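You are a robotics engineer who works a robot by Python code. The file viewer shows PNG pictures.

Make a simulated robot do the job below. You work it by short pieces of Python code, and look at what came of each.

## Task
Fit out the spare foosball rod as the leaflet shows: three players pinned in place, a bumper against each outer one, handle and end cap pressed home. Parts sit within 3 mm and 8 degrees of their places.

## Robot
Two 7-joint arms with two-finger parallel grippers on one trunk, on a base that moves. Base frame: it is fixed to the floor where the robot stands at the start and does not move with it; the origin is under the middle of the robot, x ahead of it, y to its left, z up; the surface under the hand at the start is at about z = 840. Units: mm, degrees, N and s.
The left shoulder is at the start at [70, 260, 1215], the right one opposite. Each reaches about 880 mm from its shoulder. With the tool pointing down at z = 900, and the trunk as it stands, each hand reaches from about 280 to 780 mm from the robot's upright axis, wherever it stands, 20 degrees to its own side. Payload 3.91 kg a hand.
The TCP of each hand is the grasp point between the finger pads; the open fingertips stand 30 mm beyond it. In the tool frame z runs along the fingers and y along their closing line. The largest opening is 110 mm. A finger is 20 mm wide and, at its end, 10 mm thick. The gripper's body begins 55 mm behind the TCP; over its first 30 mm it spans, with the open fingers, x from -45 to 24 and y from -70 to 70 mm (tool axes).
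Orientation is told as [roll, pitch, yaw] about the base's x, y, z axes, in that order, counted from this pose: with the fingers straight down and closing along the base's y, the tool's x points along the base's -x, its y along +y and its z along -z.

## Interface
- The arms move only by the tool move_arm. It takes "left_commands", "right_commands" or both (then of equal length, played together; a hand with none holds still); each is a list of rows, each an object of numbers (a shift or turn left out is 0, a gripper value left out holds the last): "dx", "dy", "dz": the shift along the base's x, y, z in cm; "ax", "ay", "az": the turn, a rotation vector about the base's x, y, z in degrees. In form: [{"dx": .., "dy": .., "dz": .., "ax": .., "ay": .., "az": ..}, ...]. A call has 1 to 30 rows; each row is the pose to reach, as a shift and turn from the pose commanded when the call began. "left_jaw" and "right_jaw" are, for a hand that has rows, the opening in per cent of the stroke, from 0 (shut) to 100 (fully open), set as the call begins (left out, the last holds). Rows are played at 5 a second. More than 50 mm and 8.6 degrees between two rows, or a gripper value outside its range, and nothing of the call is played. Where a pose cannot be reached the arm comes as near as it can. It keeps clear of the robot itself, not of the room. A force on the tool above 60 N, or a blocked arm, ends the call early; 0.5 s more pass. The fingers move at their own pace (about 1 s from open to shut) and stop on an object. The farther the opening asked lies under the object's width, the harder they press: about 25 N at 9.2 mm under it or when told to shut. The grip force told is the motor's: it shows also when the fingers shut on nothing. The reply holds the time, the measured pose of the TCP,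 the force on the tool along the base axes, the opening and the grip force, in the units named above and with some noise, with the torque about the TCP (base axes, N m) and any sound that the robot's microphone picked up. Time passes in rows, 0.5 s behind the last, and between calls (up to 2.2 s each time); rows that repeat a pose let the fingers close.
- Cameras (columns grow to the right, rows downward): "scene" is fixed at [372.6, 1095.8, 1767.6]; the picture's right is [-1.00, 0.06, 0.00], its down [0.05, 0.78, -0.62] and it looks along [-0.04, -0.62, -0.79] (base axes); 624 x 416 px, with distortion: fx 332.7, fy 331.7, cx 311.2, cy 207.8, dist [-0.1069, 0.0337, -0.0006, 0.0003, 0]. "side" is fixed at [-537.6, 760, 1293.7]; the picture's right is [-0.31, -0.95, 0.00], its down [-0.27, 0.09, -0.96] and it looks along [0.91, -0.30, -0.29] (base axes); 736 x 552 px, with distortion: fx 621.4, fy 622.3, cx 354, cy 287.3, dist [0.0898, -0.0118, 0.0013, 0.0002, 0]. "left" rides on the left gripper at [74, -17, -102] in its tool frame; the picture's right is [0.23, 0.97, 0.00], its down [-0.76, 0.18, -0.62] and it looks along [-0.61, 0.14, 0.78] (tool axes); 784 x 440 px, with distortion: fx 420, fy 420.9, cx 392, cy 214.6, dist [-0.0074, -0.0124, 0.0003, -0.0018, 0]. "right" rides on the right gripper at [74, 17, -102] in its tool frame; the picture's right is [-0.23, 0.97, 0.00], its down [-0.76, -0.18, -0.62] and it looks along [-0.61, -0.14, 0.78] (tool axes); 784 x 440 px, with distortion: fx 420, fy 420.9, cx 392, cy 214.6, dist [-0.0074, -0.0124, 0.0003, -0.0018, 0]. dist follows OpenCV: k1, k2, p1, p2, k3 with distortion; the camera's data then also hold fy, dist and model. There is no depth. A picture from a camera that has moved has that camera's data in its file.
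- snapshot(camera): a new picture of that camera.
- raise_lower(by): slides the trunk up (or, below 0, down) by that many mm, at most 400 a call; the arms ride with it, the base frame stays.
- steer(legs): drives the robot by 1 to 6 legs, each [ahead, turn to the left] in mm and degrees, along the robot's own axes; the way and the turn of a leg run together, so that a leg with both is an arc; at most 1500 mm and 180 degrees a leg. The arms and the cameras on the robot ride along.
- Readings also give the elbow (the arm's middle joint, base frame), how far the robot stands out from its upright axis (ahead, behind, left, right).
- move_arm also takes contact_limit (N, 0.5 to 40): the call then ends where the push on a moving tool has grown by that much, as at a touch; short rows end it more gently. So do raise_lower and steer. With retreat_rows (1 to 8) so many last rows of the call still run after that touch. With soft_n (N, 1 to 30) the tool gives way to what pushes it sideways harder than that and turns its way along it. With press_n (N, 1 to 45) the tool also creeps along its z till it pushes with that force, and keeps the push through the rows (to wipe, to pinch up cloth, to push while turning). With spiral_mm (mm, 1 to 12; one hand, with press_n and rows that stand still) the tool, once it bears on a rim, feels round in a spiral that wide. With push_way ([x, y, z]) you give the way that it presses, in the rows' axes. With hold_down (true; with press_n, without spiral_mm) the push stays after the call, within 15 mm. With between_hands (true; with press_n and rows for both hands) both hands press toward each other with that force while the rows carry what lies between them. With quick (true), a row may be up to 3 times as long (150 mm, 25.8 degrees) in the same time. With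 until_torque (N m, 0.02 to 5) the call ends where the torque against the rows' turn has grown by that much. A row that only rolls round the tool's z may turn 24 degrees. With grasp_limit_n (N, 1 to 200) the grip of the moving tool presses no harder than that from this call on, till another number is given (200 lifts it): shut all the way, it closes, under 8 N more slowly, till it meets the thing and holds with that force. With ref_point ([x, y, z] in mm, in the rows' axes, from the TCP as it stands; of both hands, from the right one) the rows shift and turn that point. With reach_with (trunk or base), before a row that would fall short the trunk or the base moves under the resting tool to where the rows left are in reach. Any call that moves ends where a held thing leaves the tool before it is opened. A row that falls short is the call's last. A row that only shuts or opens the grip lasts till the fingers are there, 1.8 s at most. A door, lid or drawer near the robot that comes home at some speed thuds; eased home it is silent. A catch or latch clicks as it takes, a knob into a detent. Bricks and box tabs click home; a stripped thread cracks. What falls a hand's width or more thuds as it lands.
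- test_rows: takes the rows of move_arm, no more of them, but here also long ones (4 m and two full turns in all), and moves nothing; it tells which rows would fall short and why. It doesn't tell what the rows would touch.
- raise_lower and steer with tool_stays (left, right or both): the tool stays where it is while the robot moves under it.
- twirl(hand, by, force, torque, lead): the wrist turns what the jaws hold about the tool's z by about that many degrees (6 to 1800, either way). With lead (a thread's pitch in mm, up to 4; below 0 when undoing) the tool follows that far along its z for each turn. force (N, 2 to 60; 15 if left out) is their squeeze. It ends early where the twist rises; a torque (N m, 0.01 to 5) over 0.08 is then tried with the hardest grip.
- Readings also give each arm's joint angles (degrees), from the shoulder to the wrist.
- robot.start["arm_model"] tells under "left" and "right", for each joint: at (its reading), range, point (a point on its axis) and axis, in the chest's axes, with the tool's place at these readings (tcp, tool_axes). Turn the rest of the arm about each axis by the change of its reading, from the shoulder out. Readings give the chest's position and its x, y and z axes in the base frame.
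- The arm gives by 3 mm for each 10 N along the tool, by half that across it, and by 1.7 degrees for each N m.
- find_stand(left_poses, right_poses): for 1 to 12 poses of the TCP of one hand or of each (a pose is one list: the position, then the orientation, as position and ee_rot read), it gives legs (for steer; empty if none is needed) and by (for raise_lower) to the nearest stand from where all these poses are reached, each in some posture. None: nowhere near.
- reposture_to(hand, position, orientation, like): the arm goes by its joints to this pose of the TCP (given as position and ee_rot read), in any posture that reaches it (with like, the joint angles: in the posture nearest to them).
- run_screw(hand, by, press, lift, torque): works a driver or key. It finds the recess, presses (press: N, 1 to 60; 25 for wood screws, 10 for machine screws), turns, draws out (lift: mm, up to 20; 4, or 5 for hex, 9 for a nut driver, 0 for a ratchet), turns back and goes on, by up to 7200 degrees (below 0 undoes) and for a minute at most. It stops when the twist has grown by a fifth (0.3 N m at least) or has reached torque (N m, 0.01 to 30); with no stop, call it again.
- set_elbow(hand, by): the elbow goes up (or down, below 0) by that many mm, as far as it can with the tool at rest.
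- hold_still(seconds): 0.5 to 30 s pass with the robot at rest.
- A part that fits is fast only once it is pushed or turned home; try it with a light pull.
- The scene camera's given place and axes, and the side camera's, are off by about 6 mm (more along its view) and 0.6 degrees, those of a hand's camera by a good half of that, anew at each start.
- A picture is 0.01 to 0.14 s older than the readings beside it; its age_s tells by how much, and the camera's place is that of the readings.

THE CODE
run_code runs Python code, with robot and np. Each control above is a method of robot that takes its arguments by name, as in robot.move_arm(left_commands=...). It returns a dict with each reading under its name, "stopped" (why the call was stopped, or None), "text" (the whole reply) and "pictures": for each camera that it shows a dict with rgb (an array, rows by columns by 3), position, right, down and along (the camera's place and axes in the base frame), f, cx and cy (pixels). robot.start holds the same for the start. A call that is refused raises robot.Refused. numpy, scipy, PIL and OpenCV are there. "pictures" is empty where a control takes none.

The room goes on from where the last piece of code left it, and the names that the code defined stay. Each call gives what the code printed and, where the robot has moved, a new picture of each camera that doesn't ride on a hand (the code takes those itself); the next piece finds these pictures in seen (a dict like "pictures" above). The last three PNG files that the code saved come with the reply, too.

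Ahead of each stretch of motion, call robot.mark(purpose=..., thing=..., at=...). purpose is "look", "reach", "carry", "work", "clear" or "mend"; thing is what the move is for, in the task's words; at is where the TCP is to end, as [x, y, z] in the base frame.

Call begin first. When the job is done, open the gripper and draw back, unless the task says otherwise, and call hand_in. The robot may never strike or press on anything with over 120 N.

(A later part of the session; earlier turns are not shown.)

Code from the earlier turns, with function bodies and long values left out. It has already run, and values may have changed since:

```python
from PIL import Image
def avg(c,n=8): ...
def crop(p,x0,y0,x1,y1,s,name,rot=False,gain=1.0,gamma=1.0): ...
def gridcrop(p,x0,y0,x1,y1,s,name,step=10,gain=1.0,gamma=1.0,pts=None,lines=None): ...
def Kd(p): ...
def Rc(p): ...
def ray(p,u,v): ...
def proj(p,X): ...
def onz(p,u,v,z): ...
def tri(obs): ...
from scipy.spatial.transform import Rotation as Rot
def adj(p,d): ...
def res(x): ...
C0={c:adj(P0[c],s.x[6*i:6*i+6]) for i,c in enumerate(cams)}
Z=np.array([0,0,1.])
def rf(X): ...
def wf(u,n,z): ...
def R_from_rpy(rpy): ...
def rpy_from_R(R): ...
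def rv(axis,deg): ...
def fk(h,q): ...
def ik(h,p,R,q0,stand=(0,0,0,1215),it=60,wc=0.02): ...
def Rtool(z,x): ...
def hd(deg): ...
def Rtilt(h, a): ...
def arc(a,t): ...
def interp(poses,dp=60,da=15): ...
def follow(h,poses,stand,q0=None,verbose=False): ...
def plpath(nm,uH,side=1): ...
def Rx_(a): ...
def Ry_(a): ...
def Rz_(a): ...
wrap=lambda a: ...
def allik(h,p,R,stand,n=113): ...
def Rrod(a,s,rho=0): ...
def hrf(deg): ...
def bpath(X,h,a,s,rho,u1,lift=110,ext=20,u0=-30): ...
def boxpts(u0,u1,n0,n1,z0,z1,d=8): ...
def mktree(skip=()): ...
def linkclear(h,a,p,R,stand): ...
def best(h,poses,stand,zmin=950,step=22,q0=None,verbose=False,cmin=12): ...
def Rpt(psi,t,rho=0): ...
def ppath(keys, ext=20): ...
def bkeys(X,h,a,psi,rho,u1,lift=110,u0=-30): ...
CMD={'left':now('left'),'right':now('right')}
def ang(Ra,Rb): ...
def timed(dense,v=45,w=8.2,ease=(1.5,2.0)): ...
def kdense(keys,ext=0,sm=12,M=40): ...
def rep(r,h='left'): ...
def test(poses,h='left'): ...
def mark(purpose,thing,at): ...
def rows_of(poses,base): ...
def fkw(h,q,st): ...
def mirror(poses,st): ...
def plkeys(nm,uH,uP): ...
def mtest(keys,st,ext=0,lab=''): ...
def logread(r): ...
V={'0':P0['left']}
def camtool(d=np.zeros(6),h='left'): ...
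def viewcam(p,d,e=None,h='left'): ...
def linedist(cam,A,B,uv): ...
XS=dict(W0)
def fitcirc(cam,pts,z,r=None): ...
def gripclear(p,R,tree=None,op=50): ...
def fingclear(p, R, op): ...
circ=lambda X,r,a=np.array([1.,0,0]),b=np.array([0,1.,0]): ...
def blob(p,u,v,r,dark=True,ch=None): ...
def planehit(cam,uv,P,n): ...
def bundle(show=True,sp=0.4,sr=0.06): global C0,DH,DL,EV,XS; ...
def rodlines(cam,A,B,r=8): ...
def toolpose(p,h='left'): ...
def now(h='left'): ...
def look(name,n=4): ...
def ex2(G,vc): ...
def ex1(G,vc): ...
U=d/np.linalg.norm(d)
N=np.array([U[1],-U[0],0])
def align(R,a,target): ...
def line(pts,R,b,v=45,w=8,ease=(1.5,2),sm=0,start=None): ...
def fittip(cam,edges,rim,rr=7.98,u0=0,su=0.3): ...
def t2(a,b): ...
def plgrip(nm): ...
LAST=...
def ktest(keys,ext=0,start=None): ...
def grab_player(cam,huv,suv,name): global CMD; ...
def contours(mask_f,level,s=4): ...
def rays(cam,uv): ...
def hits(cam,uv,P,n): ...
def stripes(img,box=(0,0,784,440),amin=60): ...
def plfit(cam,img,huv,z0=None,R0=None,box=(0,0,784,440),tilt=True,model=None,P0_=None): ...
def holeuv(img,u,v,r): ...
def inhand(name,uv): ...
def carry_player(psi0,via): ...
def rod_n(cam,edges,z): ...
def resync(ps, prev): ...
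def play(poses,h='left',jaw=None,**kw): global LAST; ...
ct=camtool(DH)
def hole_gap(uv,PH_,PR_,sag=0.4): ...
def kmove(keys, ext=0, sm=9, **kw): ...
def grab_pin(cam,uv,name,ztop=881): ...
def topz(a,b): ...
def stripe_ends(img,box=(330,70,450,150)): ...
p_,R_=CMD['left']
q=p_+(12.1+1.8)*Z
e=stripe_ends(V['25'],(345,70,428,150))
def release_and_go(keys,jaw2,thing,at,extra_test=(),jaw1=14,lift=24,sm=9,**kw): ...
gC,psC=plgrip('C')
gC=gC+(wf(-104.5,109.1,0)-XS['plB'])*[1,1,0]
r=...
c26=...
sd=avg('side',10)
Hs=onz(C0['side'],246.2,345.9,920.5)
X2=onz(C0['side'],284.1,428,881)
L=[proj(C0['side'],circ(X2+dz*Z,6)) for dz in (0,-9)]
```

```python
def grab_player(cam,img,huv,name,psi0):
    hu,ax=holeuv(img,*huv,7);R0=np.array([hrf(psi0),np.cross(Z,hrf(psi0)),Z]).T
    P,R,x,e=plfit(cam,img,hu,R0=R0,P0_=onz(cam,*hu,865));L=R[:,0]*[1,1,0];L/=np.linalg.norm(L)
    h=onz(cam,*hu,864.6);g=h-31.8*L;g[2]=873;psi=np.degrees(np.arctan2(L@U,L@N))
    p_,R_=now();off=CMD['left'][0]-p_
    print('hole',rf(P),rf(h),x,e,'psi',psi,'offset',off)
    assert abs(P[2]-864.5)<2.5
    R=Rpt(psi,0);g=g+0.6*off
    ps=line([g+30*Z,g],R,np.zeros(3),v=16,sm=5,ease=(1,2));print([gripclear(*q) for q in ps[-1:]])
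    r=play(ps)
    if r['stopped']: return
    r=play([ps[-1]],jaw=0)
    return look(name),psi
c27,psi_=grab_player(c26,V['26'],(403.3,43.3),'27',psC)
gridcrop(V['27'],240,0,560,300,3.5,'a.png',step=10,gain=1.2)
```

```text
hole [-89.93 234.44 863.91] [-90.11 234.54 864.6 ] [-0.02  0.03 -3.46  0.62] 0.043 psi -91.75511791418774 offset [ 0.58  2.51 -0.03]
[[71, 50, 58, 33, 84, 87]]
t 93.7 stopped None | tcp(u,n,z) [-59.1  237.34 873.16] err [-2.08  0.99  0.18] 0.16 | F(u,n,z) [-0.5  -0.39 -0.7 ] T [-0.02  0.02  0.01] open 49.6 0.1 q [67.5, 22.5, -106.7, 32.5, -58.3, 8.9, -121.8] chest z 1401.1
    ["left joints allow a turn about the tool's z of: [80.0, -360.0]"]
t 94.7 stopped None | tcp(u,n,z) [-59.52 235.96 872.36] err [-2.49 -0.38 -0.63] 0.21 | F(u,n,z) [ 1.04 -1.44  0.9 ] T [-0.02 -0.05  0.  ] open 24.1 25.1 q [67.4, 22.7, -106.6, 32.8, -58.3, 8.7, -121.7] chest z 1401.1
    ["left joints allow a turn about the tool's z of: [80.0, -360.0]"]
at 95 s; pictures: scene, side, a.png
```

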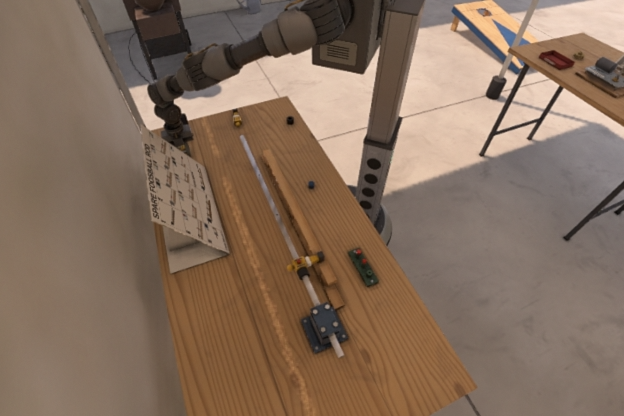

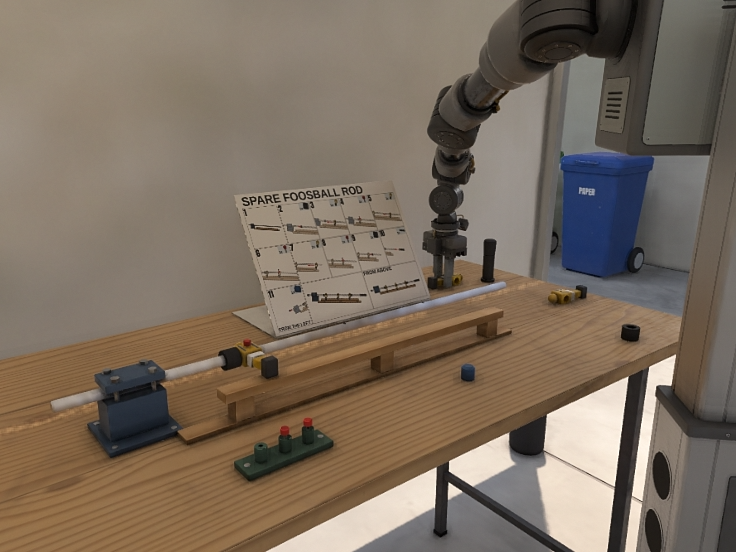

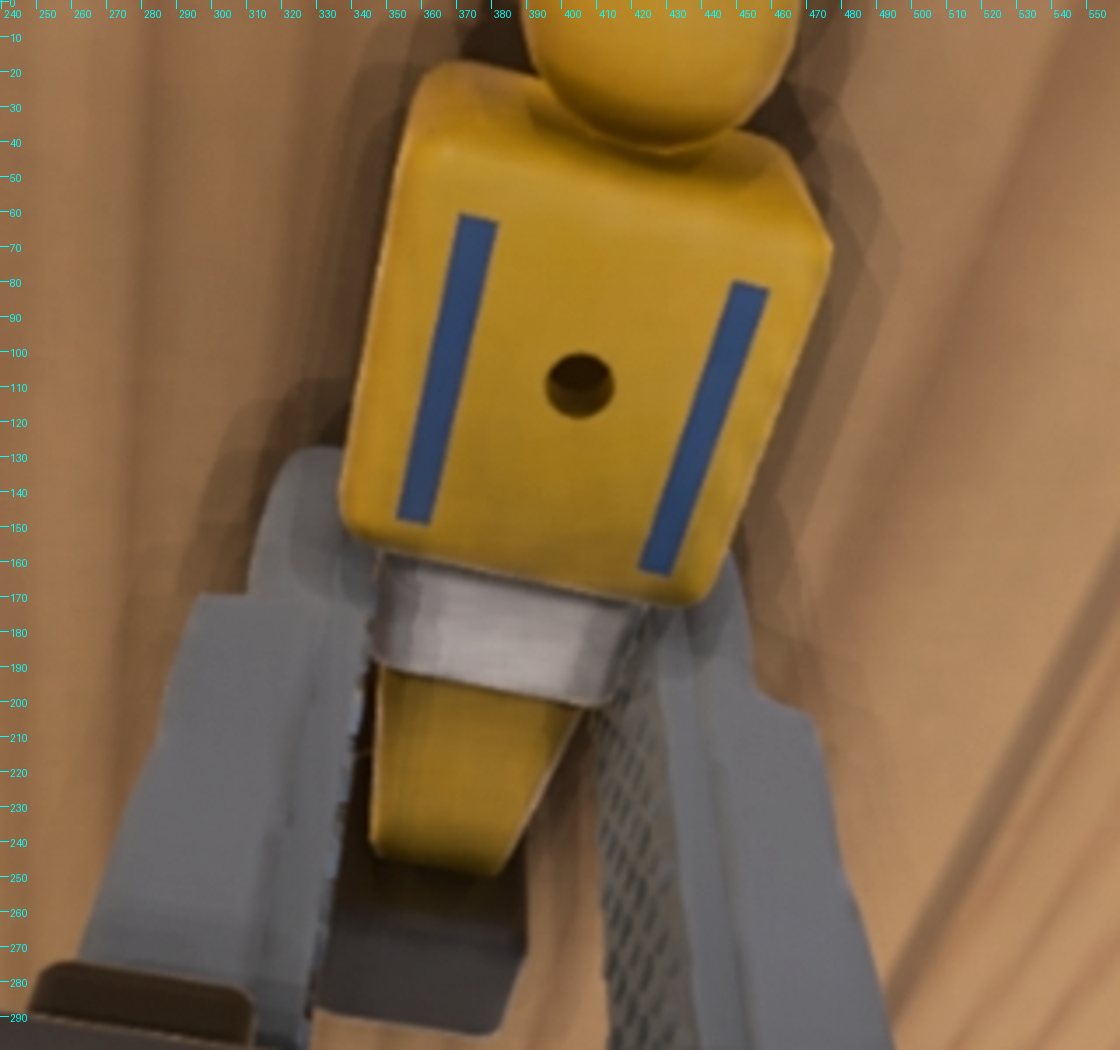

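```python
PH,PR=inhand('27',(404.8,109.5));PB=PH-13*PR[:,2]
RP=align(Rpt(0,-1.5),PR[:,1],U)
def carry_player(psi0,via,n0=-0.9,z0=908.3):
    p_,R_=CMD['left'];end=wf(-24,n0,z0)-RP@PB
    ks=[(p_,psi0,0,0),(p_+42*Z,psi0+3*np.sign(-psi0),0,0)]+via+[(end-22*U+2*Z,0,-1.5,0),(end,0,-1.5,0)]
    D=kdense(ks,0,sm=9);dR=Rot.from_matrix(RP@D[-1][1].T).as_rotvec();d0=Rot.from_matrix(R_@D[0][1].T).as_rotvec();n=len(D)
    D=[(p,Rot.from_rotvec(dR*i/(n-1)+d0*(1-i/(n-1))).as_matrix()@R) for i,(p,R) in enumerate(D)]
    return timed(D,v=38,ease=(2,3))
ps=carry_player(psi_,[(wf(-62,150,935),-65,0,0)]);print(len(ps),[min(gripclear(*q,op=24)[:5]) for q in ps])
if 'every row' in test(ps+line([wf(430,-0.9,908.3)],RP,PB,start=ps[-1]))['text']:
    mark('carry','player',wf(430,0,909)-RP@PB)
    r=play(ps);c28=look('28');p28,R28=toolpose(V['28']);PH2,PR2=inhand('28',(404.4,110.4))
    print('bore',rf(p28+R28@PB))
    gridcrop(V['28'],180,0,500,220,5,'a.png',step=10,gain=1.2)
```

```text
hole px [405.19 109.7 ] in tool [30.67  0.22  8.06] rot [-0.27  0.02 -0.05  0.43] 0.039
15 [39, 50, 62, 71, 82, 86, 92, 79, 59, 37, 23, 22, 21, 18, 17]
every row is in reach
t 98.2 stopped None | tcp(u,n,z) [-25.85 -31.47 930.64] err [-2.   -0.47  0.48] 0.36 | F(u,n,z) [-0.5  -0.39  0.3 ] T [-0.    0.01  0.  ] open 24.1 25.5 q [67.3, 34.0, -102.8, 110.3, -71.2, -25.1, 28.1] chest z 1401.6
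    ["left joints allow a turn about the tool's z of: [210.0, -140.0]"]
hole px [405.2  109.48] in tool [30.7   0.21  8.07] rot [-0.18 -0.03 -0.01  0.43] 0.036
bore [-26.18  -1.32 908.86]
at 98 s; pictures: scene, side, a.png
```

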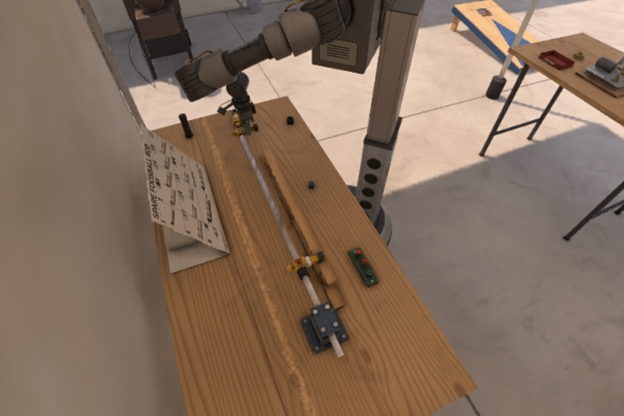

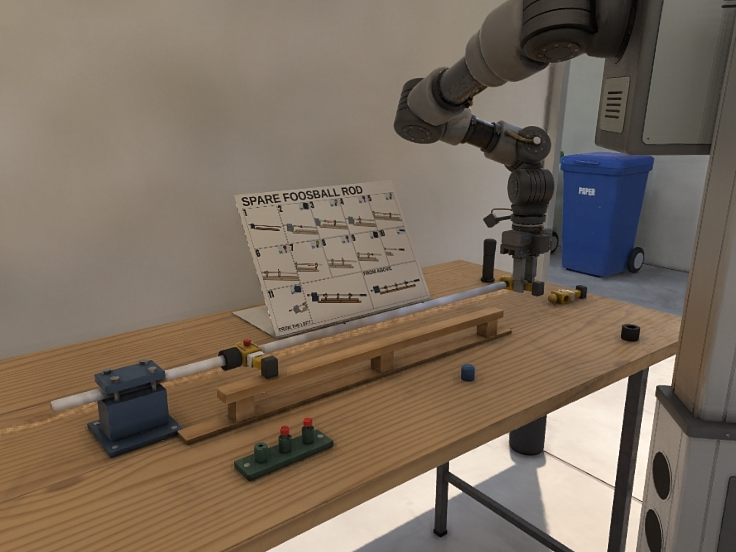

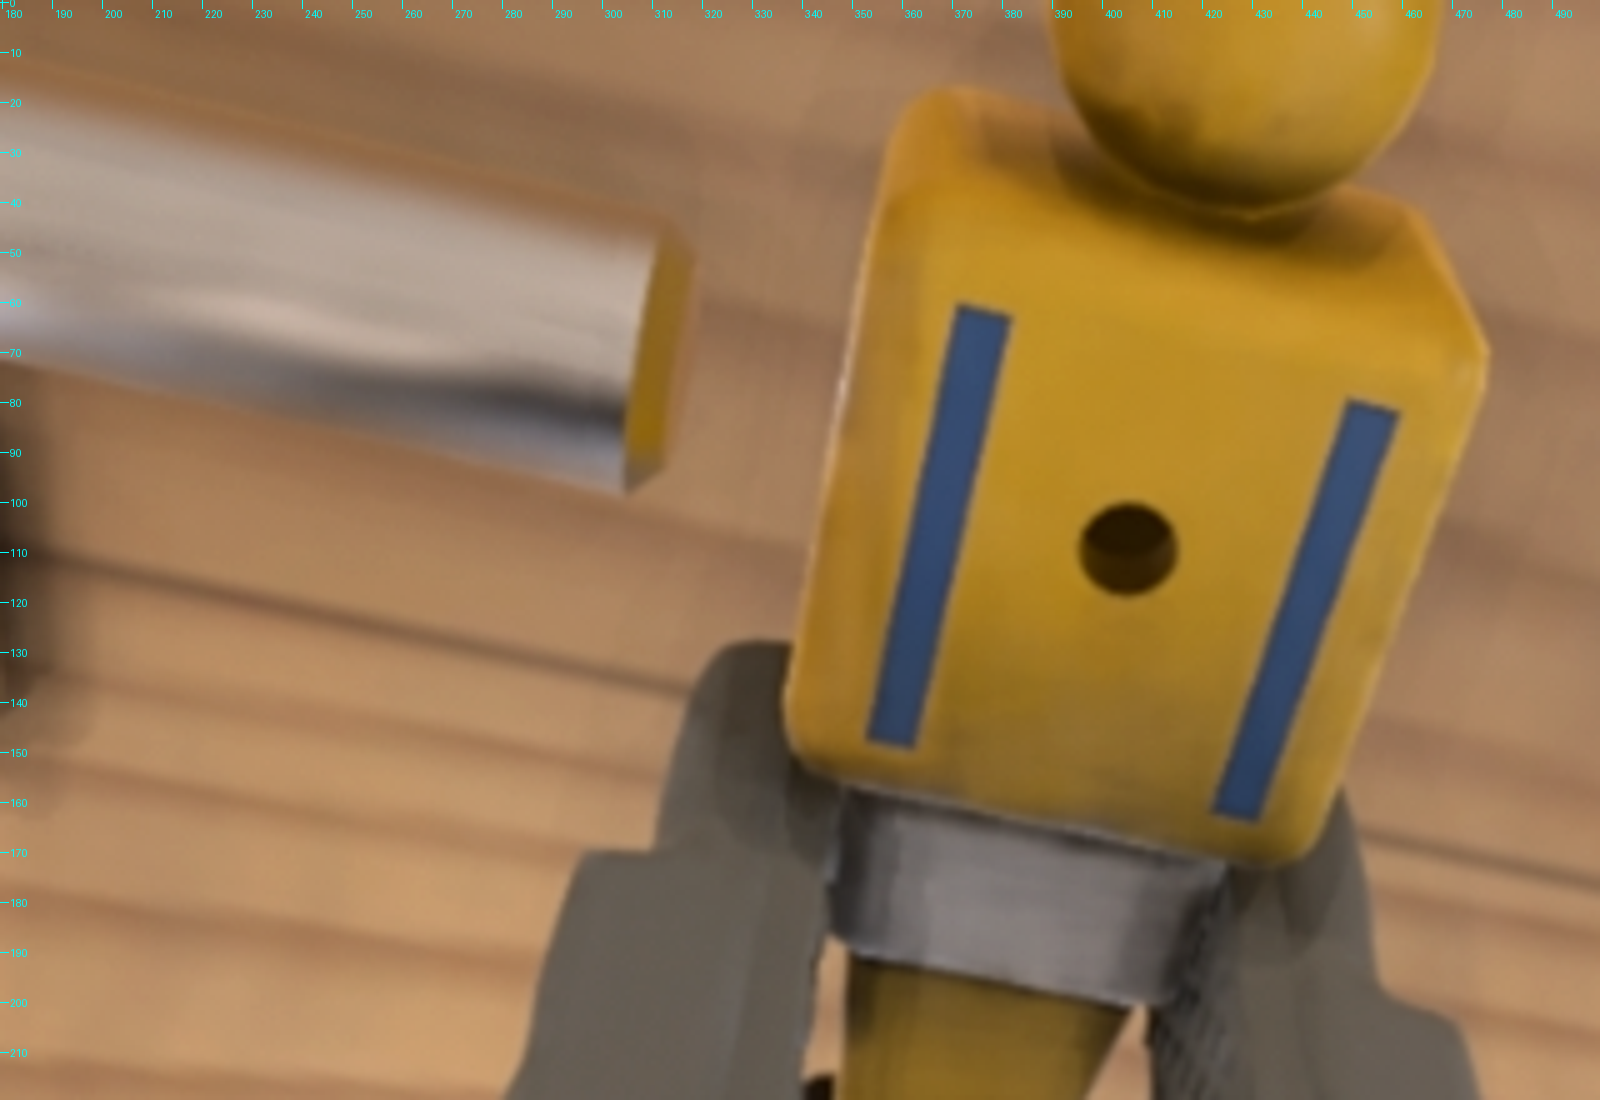

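```python
nP,zP=-0.9,907.9
r=play(line([wf(-20,nP,zP),wf(22,nP,zP)],RP,PB,v=4.8,ease=(1,1)),contact_limit=10)
F=np.array(r['left_ft_force']);print('bore',rf(now()[0]+now()[1]@PB))
if not r['stopped'] and np.linalg.norm(F)<6:
    r=play(line([wf(402,nP+0.3,zP+0.2)],RP,PB,v=22,ease=(3,2.5)))
    c29=look('29');p29,R29=toolpose(V['29']);print('bore',rf(p29+R29@PB));PH2,PR2=inhand('29',(405,109.5))
    gridcrop(V['29'],220,20,480,180,6,'a.png',step=5,gain=1.2)
```

```text
t 101.0 stopped None | tcp(u,n,z) [ 21.42 -31.53 929.64] err [-0.73 -0.53 -0.12] 0.3 | F(u,n,z) [ 0.17 -0.79  0.  ] T [ 0.02 -0.02  0.03] open 24.1 24.9 q [65.6, 40.4, -103.6, 116.7, -70.3, -28.4, 27.3] chest z 1401.6
    ["left joints allow a turn about the tool's z of: [200.0, -140.0]"]
bore [ 21.09  -1.44 907.77]
t 105.4 stopped None | tcp(u,n,z) [399.44 -31.58 931.42] err [-2.71 -0.88  1.47] 0.37 | F(u,n,z) [-0.98 -2.04  0.1 ] T [0.02 0.02 0.01] open 24.1 25.4 q [37.0, 96.1, -114.8, 122.1, -14.8, -25.3, -41.8] chest z 1403.8
    ["left joints allow a turn about the tool's z of: [130.0, -210.0]"]
bore [399.08  -1.49 909.56]
hole px [405.1  109.66] in tool [30.66  0.2   8.1 ] rot [-0.18 -0.18 -0.01  0.5 ] 0.042
at 105 s; pictures: scene, side, a.png
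```

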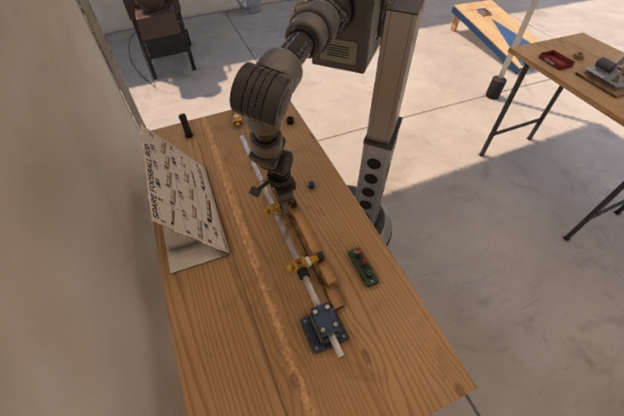

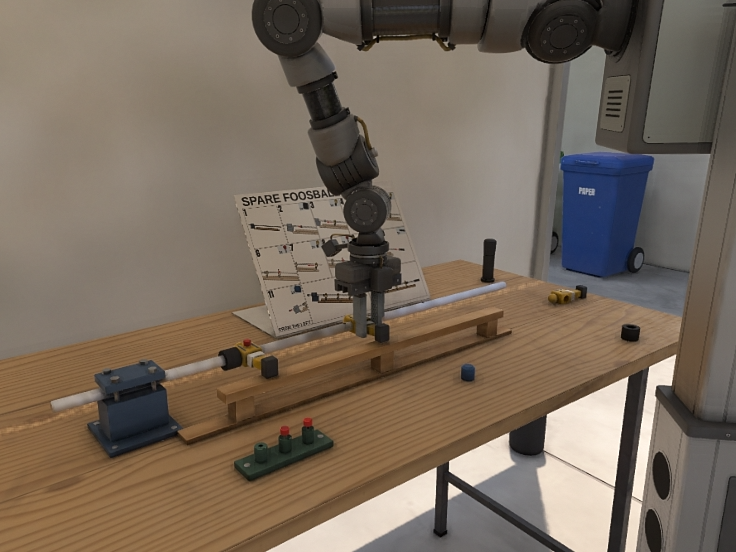

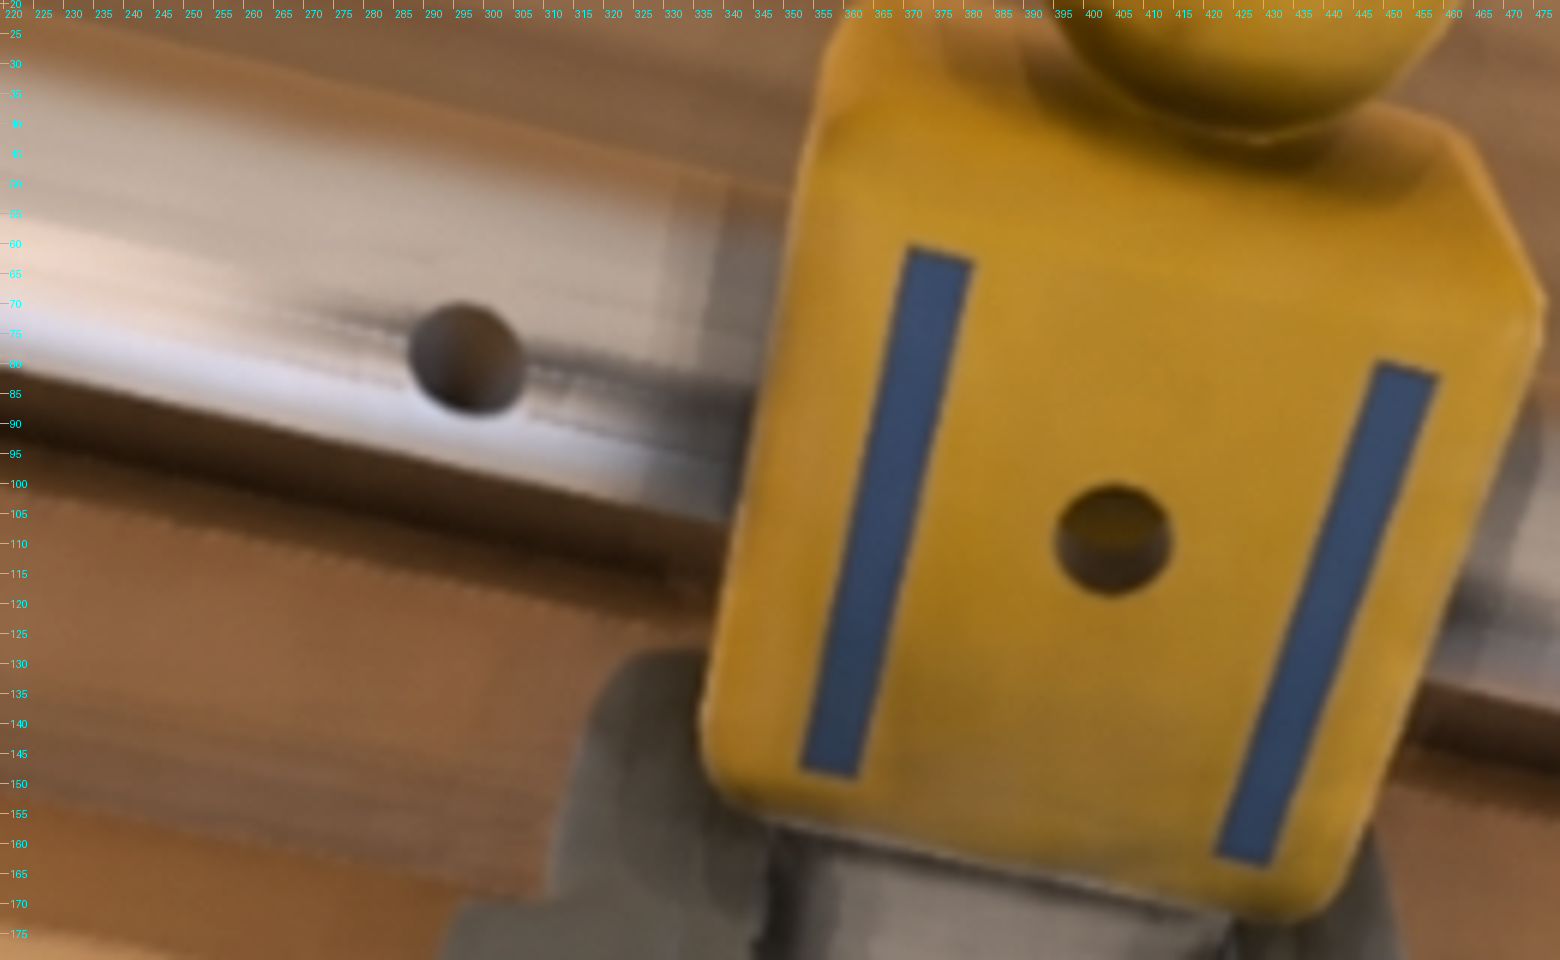

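```python
d=hole_gap((297.3,79.5),PH2,PR2,0.1);print(d)
uP2=402+d[1]-0.25;nP+=0.0;zP-=0.3
RP2=align(Rpt(0,1.3),PR[:,1],U)
r=play(line([wf(uP2-8,nP,zP),wf(uP2,nP,zP)],RP2,PB,v=7,ease=(1,2)));c30=look('30',6);p30,R30=toolpose(V['30']);print('bore',rf(p30+R30@PB))
im1=gridcrop(V['30'],390,95,420,125,22,'b.png',step=5,gain=1.6);im2=gridcrop(V['17'],389,96,419,126,22,'b.png',step=5,gain=1.6)
im=Image.new('RGB',(1320,660));im.paste(im1,(0,0));im.paste(im2,(660,0));im.save('b.png')
```

```text
[-0.77 30.42 -5.3 ]
t 106.9 stopped None | tcp(u,n,z) [428.96 -32.3  929.77] err [-3.37 -0.26  1.82] 0.39 | F(u,n,z) [-1.25 -0.65  6.3 ] T [ 0.26 -0.08  0.09] open 24.1 24.8 q [38.3, 97.8, -122.3, 120.0, -6.1, -24.4, -47.5] chest z 1404.2
    ["left joints allow a turn about the tool's z of: [120.0, -220.0]"]
bore [428.74  -1.29 909.23]
at 107 s; pictures: scene, side, b.png
```

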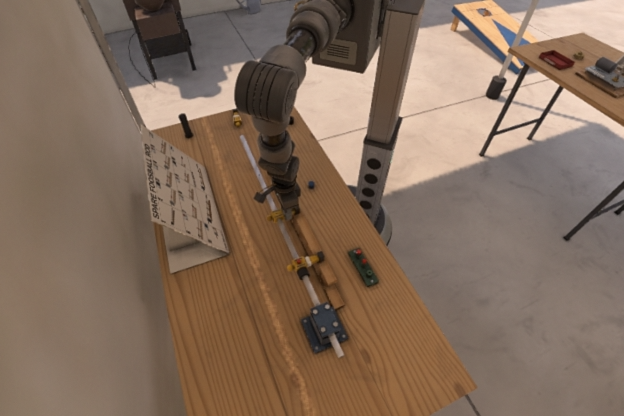

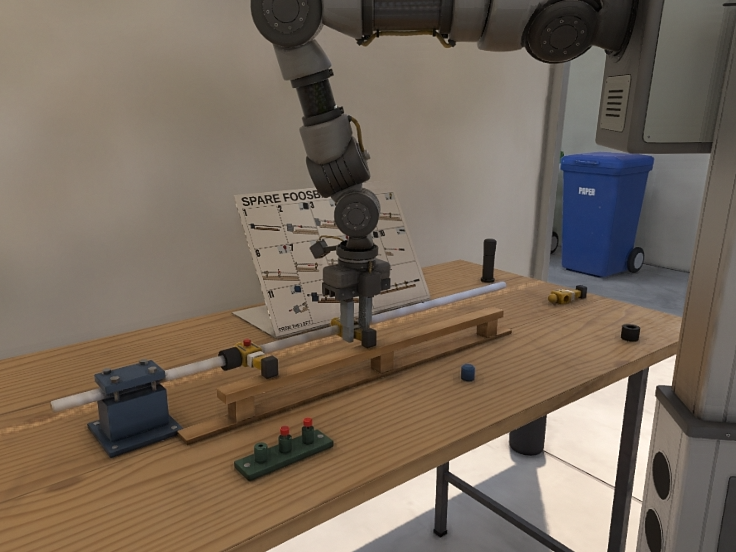

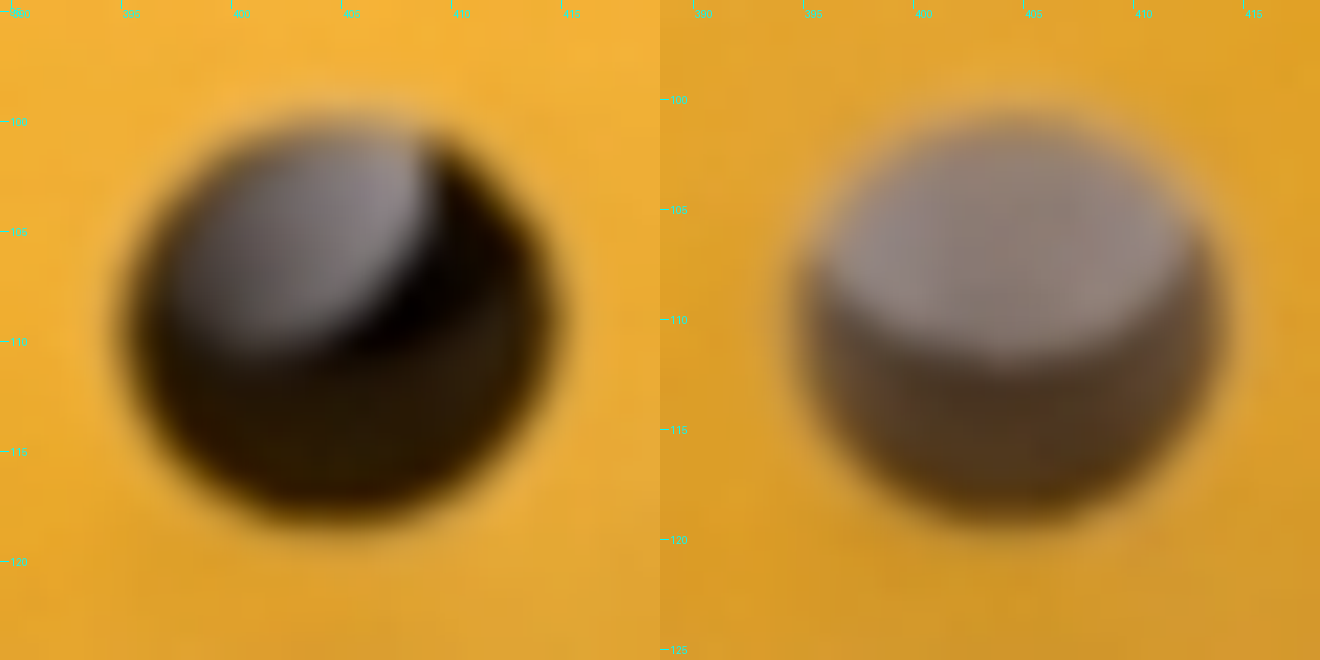

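```python
uP2+=0.9;zP+=0.9
RP2=align(Rpt(0,0.4),PR[:,1],U)
q=(wf(uP2,nP,zP)-RP2@PB,RP2)
r=play([q]);c30=look('30',6);p30,R30=toolpose(V['30']);print('bore',rf(p30+R30@PB))
gridcrop(V['30'],390,95,420,125,22,'b.png',step=5,gain=1.6)
```

```text
t 107.5 stopped None | tcp(u,n,z) [431.54 -32.25 929.82] err [-1.68 -0.55  0.48] 0.11 | F(u,n,z) [ 0.43 -1.23  0.4 ] T [ 0.01 -0.04 -0.02] open 24.1 24.8 q [38.3, 98.0, -121.9, 119.8, -7.0, -23.9, -47.2] chest z 1403.3
    ["left joints allow a turn about the tool's z of: [120.0, -220.0]"]
bore [431.32  -1.44 908.99]
at 108 s; pictures: scene, side, b.png
```

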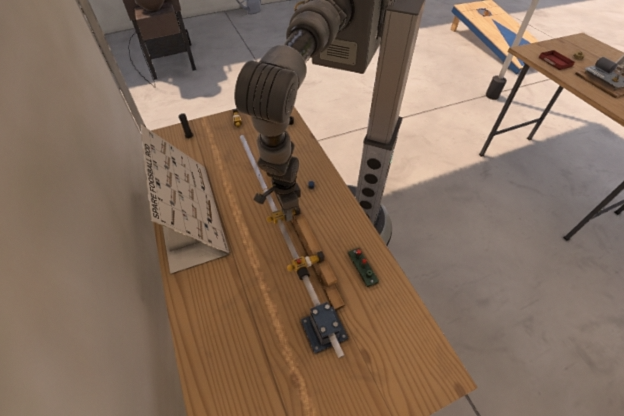

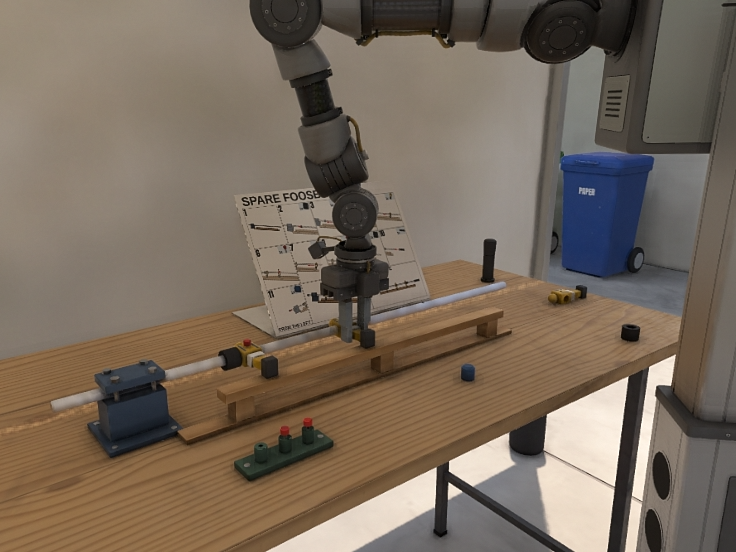

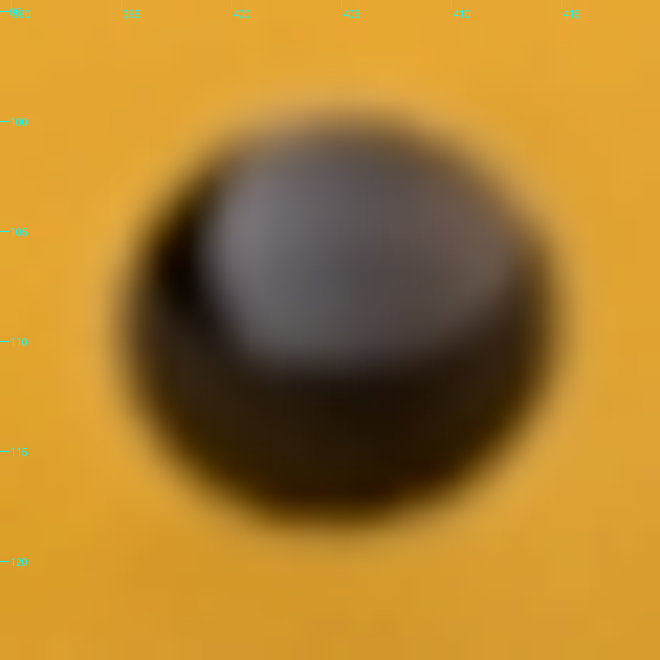

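```python
def to_pin(name,view):
    p_,R_=CMD['left'];pin=XS[name].copy();pin[2]=933
    ps=kmove([(p_,0,0.4,0),(p_+52*Z,0,0.2,0),(pin+45*Z,0,0,0),(pin,0,0,0)],ease=(2.5,2.5),v=42,sm=7)
    print(len(ps),[min(gripclear(*q,op=40)[:5]) for q in ps])
    if 'every row' not in test(ps+[(pin-30*Z,Rpt(0,0))])['text']: return
    mark('clear','player',p_+50*Z);r=play([CMD['left']],jaw=40);look(view+'r')
    mark('reach','pin',pin-29*Z);r=play(ps);return look(view)
c31=to_pin('pin2','31')
gridcrop(V['31r'],390,95,420,125,16,'a.png',step=5,gain=1.6)
gridcrop(V['31'],340,80,430,165,10,'b.png',step=5,gain=1.6,pts=proj(c31,[XS['pin2']]))
```

```text
12 [16, 24, 48, 56, 56, 59, 69, 68, 65, 51, 29, 21]
every row is in reach
t 108.3 stopped None | tcp(u,n,z) [431.31 -31.91 929.71] err [-1.91 -0.2   0.37] 0.12 | F(u,n,z) [-0.83  0.56 -0.6 ] T [-0.    0.01 -0.01] open 40.0 0.0 q [38.3, 97.9, -121.9, 119.7, -7.1, -23.8, -47.1] chest z 1403.4
    ["left joints allow a turn about the tool's z of: [120.0, -220.0]"]
t 111.4 stopped None | tcp(u,n,z) [ 669.92 -190.17  933.39] err [-1.96  0.51  0.39] 0.16 | F(u,n,z) [ 0.1  -0.28 -0.7 ] T [ 0.04 -0.02  0.  ] open 40.0 0.0 q [-24.2, 75.2, -131.0, 85.4, 65.0, -11.5, -47.7] chest z 1401.5
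    ["left joints allow a turn about the tool's z of: [120.0, -220.0]"]
at 111 s; pictures: scene, side, a.png, b.png
```

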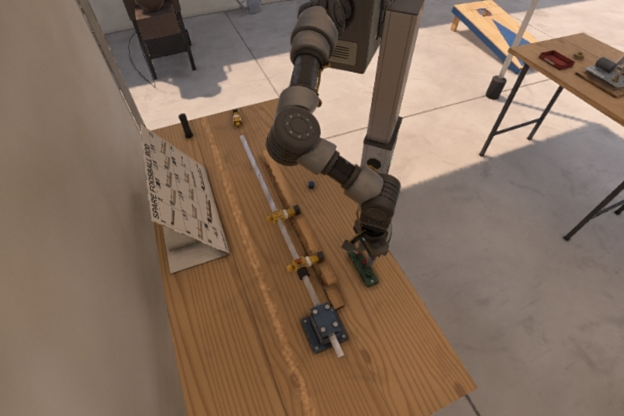

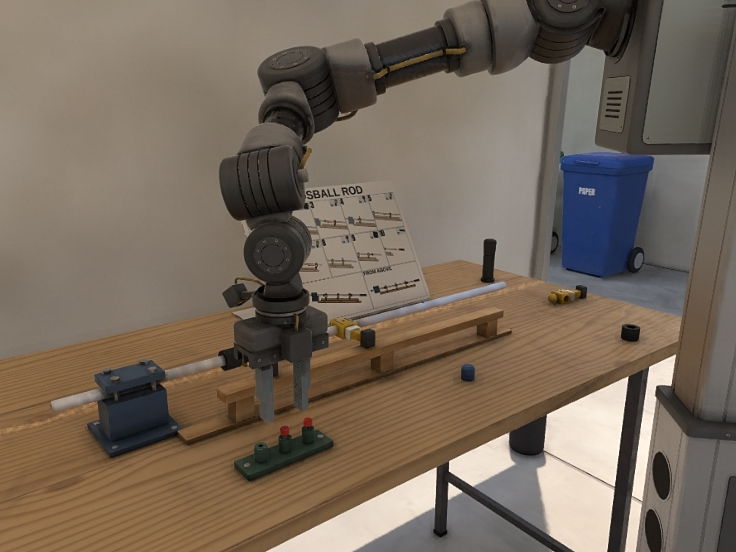

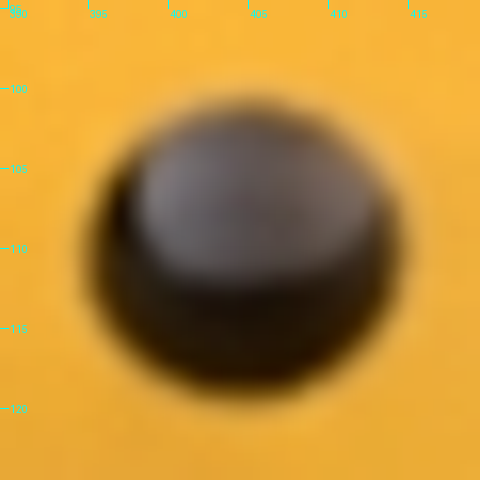

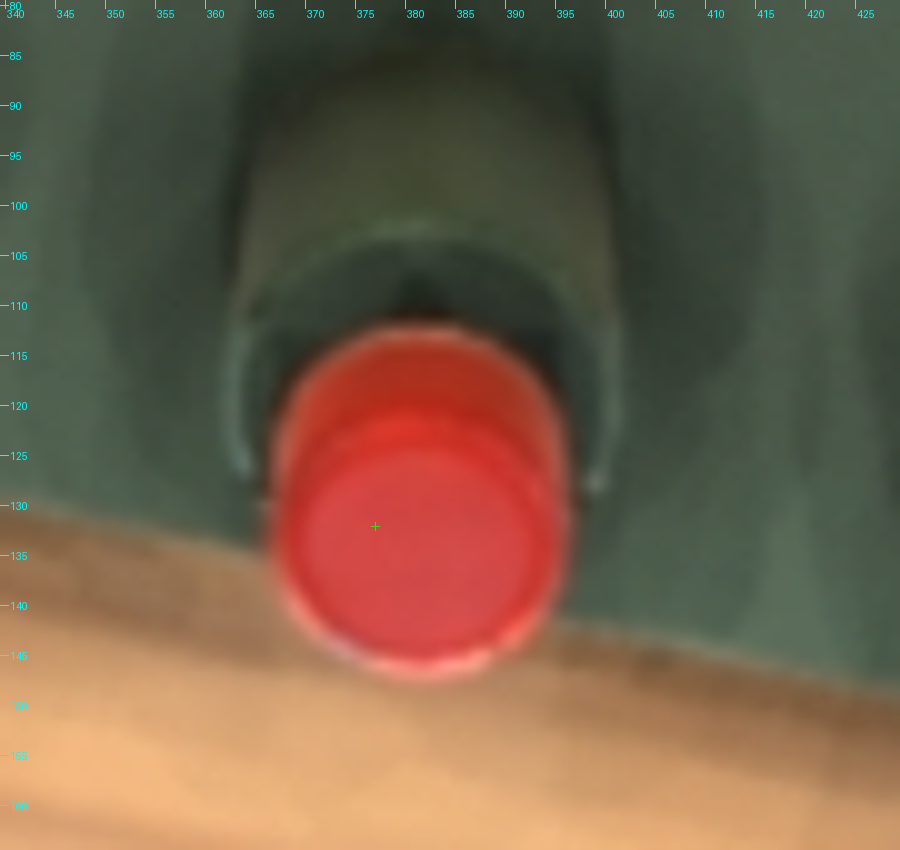

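```python
def grab_pin(cam,uv,name,zt):
    X=onz(cam,*uv,880.7);p_,R_=now();off=CMD['left'][0]-p_;print('pin',rf(X),'off',off@np.array([U,N,Z]).T)
    g=X+off;g[2]=zt
    ps=line([g+14*Z,g],Rpt(0,0),np.zeros(3),v=8,sm=5,ease=(1.2,2))
    r=play(ps,jaw=24)
    if r['stopped']: return
    r=play([ps[-1]],jaw=0)
    return look(name)
def carry_pin(uh,name):
    p_=CMD['left'][0];hov=wf(uh,-1.3,992)
    ps=kmove([(p_,0,0,0),(p_+40*Z,0,0,0),(p_+100*Z+10*N,0,0,0),(hov+16*Z-15*N+10*U,0,0,0),(hov,0,0,0)],sm=7,ease=(4,3),v=40)
    if 'every row' not in test(ps+[(hov-50*Z,Rpt(0,0))])['text']: return
    mark('carry','pin',wf(uh,-1,953));r=play(ps);return look(name,6)
c32=grab_pin(c31,(381.2,134.2),'32',904.0)
if c32 and 10<LAST['left_opening']<12.5:
    c33=carry_pin(432,'33')
    gridcrop(V['33'],330,70,440,195,9,'a.png',step=5,gain=1.3)
    sd=avg('side',6);gridcrop(sd,315,280,385,350,14,'b.png',step=5,gain=1.5)
```

```text
pin [ 670.05 -191.23  880.7 ] off [ 1.96 -0.51 -0.39]
t 113.0 stopped None | tcp(u,n,z) [ 670.29 -191.39  903.49] err [-1.72  0.35 -0.51] 0.15 | F(u,n,z) [-0.06 -0.13  0.4 ] T [-0.01 -0.    0.02] open 23.8 0.1 q [-25.9, 72.6, -125.6, 81.0, 60.8, -11.3, -45.5] chest z 1401.9
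    ["left joints allow a turn about the tool's z of: [130.0, -220.0]"]
t 113.7 stopped None | tcp(u,n,z) [ 670.45 -191.23  903.38] err [-1.56  0.51 -0.62] 0.15 | F(u,n,z) [0.44 0.26 0.1 ] T [-0.01 -0.   -0.02] open 10.6 25.0 q [-25.8, 72.6, -125.6, 81.0, 60.7, -11.3, -45.4] chest z 1401.9
    ["left joints allow a turn about the tool's z of: [130.0, -220.0]"]
every row is in reach
t 116.9 stopped None | tcp(u,n,z) [431.    -0.77 992.52] err [-1.    0.53  0.52] 0.11 | F(u,n,z) [ 0.15  0.48 -0.1 ] T [-0.02  0.02  0.01] open 10.6 24.8 q [-17.8, 108.4, -72.9, 124.5, 1.7, -16.9, -40.9] chest z 1402.0
    ["left joints allow a turn about the tool's z of: [130.0, -210.0]"]
at 117 s; pictures: scene, side, a.png, b.png
```

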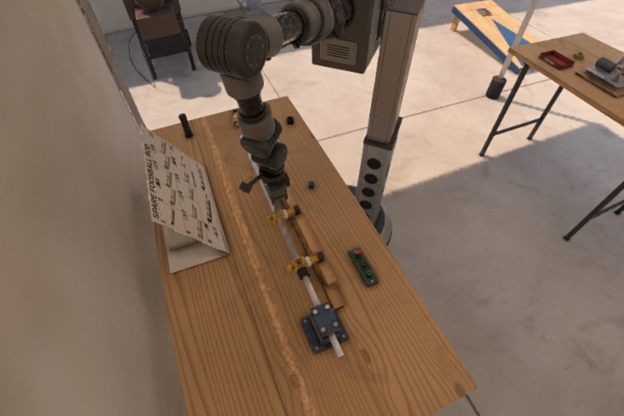

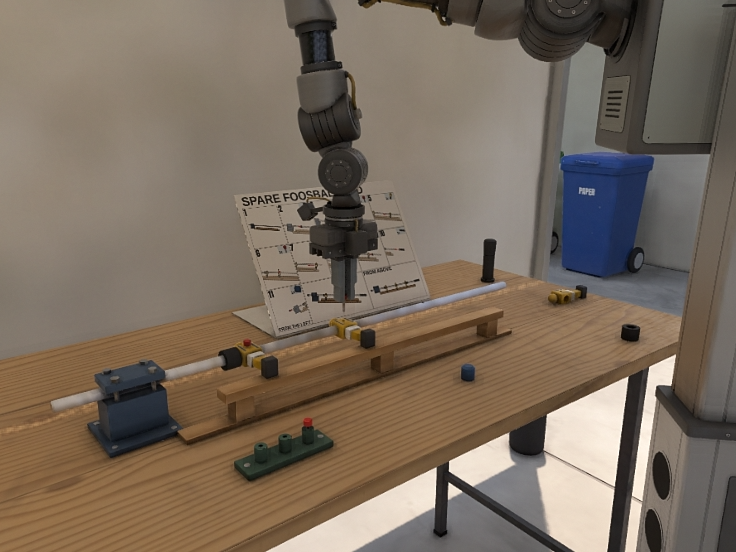

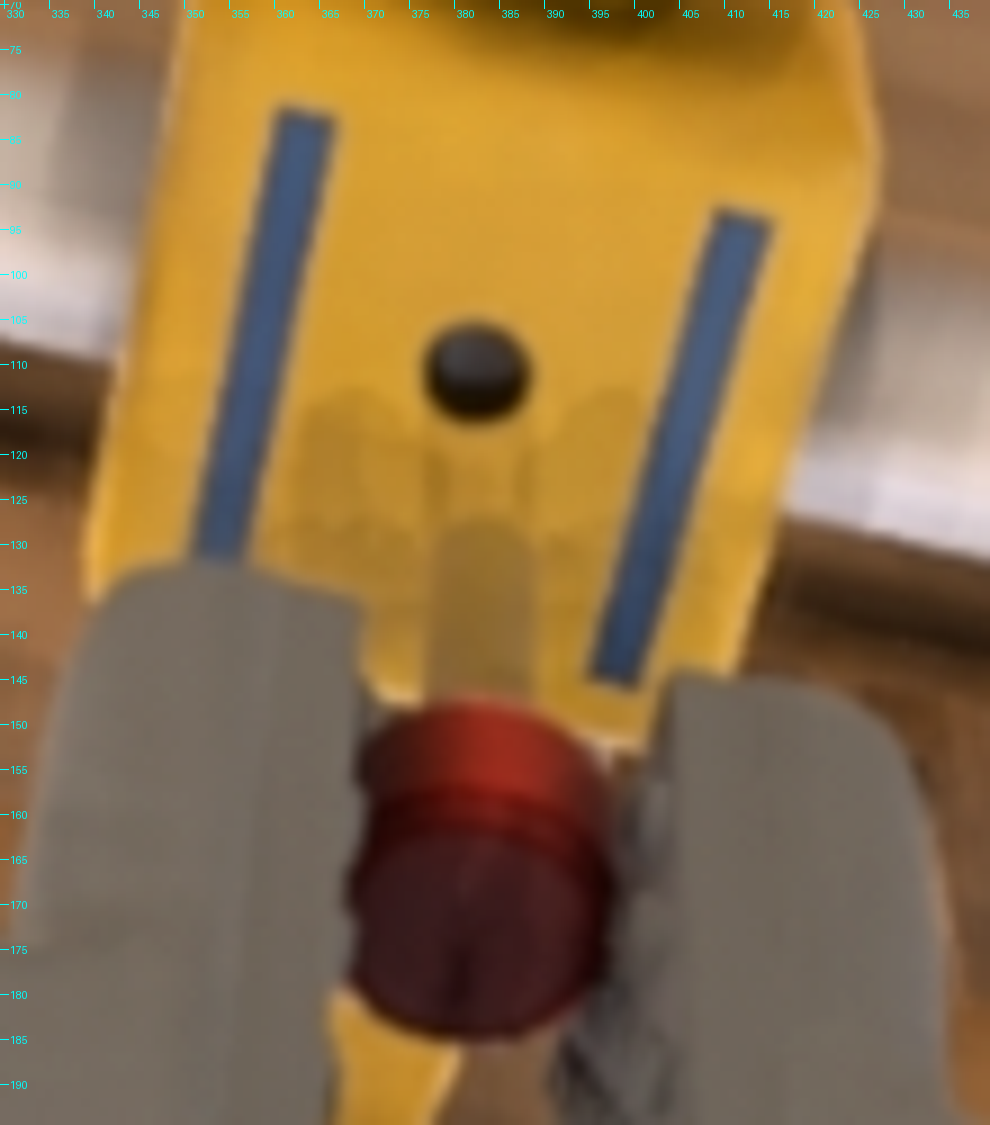

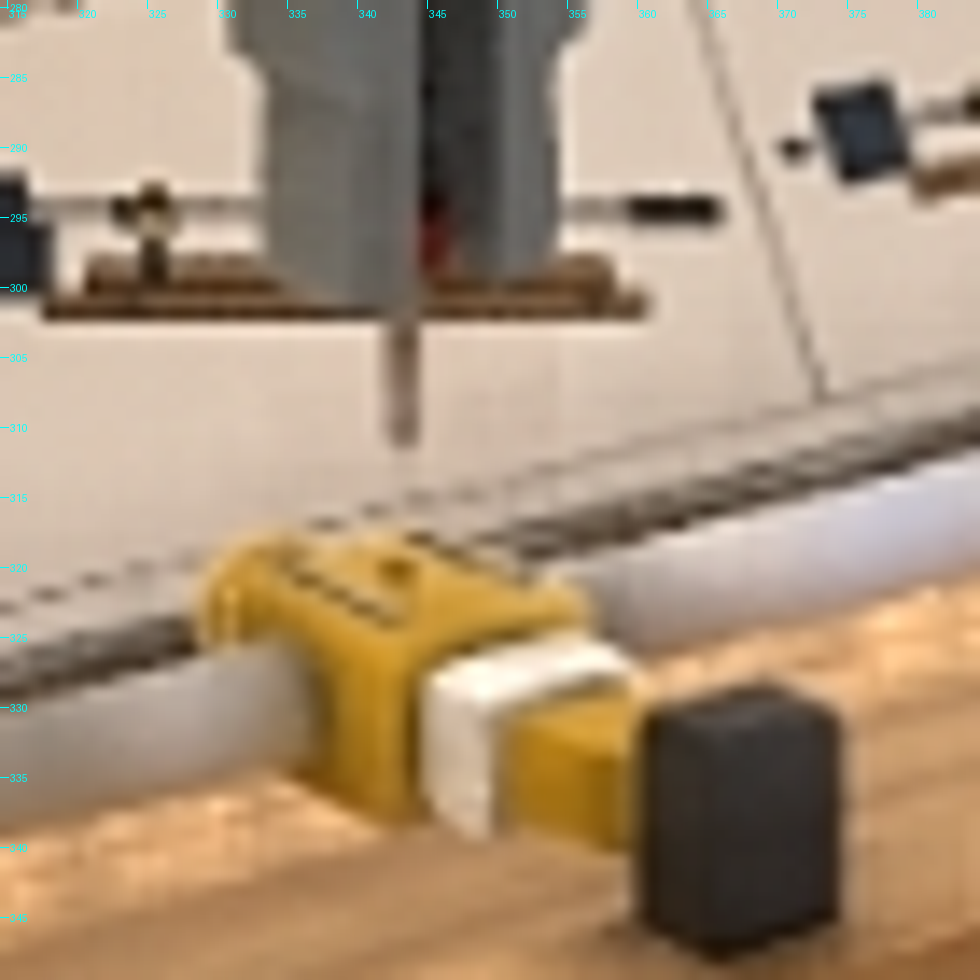

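```python
def pin_offsets(view,tipuv,huv,ztip):
    e=stripe_ends(V[view],(345,70,428,150));zt=topz(*e)[0]-0.5
    T=planehit(ct,tipuv,np.array([0,0,ztip]),Z);H=planehit(ct,huv,np.array([0,0,zt]),Z);print('tip',T,'hole',H)
    return H-T
d=pin_offsets('33',(383.1,127.3),(382.5,110.9),56.0);print(d, 'first pin:',pin_offsets('21',(382.6,126.6),(381.8,109.7),55.3))
def insert_pin(d,du,view):
    mark('work','pin',CMD['left'][0]-39*Z)
    p_,R_=CMD['left'];q=p_+d[0]*N+(-d[1]+du)*U
    r=play(line([q-6*Z,q-(d[2]+15.5)*Z],R_,np.zeros(3),v=4.8,ease=(1,1)),contact_limit=7)
    if r['stopped']: return False
    p_=CMD['left'][0]
    r=play(line([p_-17*Z],R_,np.zeros(3),v=2.6,ease=(1,1.5)),contact_limit=28)
    look(view);e=stripe_ends(V[view],(345,70,428,150));print('player top in tool',topz(*e));return True
ok=insert_pin(d,-0.5,'34')
if ok: gridcrop(V['34'],300,60,480,240,5,'a.png',step=5,gain=1.3)
```

```text
tip [ 0.48  0.11 56.  ] hole [ 0.51 -0.4  71.33]
tip [ 1.08 -0.22 55.3 ] hole [ 0.63 -0.75 72.13]
[ 0.03 -0.51 15.33] first pin: [-0.45 -0.53 16.83]
t 118.9 stopped None | tcp(u,n,z) [431.15  -1.36 962.33] err [-0.86 -0.09  1.16] 0.23 | F(u,n,z) [-0.46 -0.8   2.4 ] T [0.03 0.   0.  ] open 10.6 25.3 q [-17.9, 103.5, -71.0, 120.8, -0.5, -17.9, -41.3] chest z 1402.0
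    ["left joints allow a turn about the tool's z of: [130.0, -210.0]"]
t 120.8 stopped None | tcp(u,n,z) [430.21  -2.46 952.1 ] err [-1.81 -1.2   7.93] 0.1 | F(u,n,z) [ 1.12  1.03 24.1 ] T [ 0.09 -0.07  0.03] open 10.6 24.9 q [-17.8, 101.7, -70.3, 119.2, -1.6, -18.0, -41.4] chest z 1404.1
    ["left joints allow a turn about the tool's z of: [130.0, -210.0]"]
player top in tool (32.11, array([10.17,  0.37, 32.11]))
at 121 s; pictures: scene, side, a.png
```

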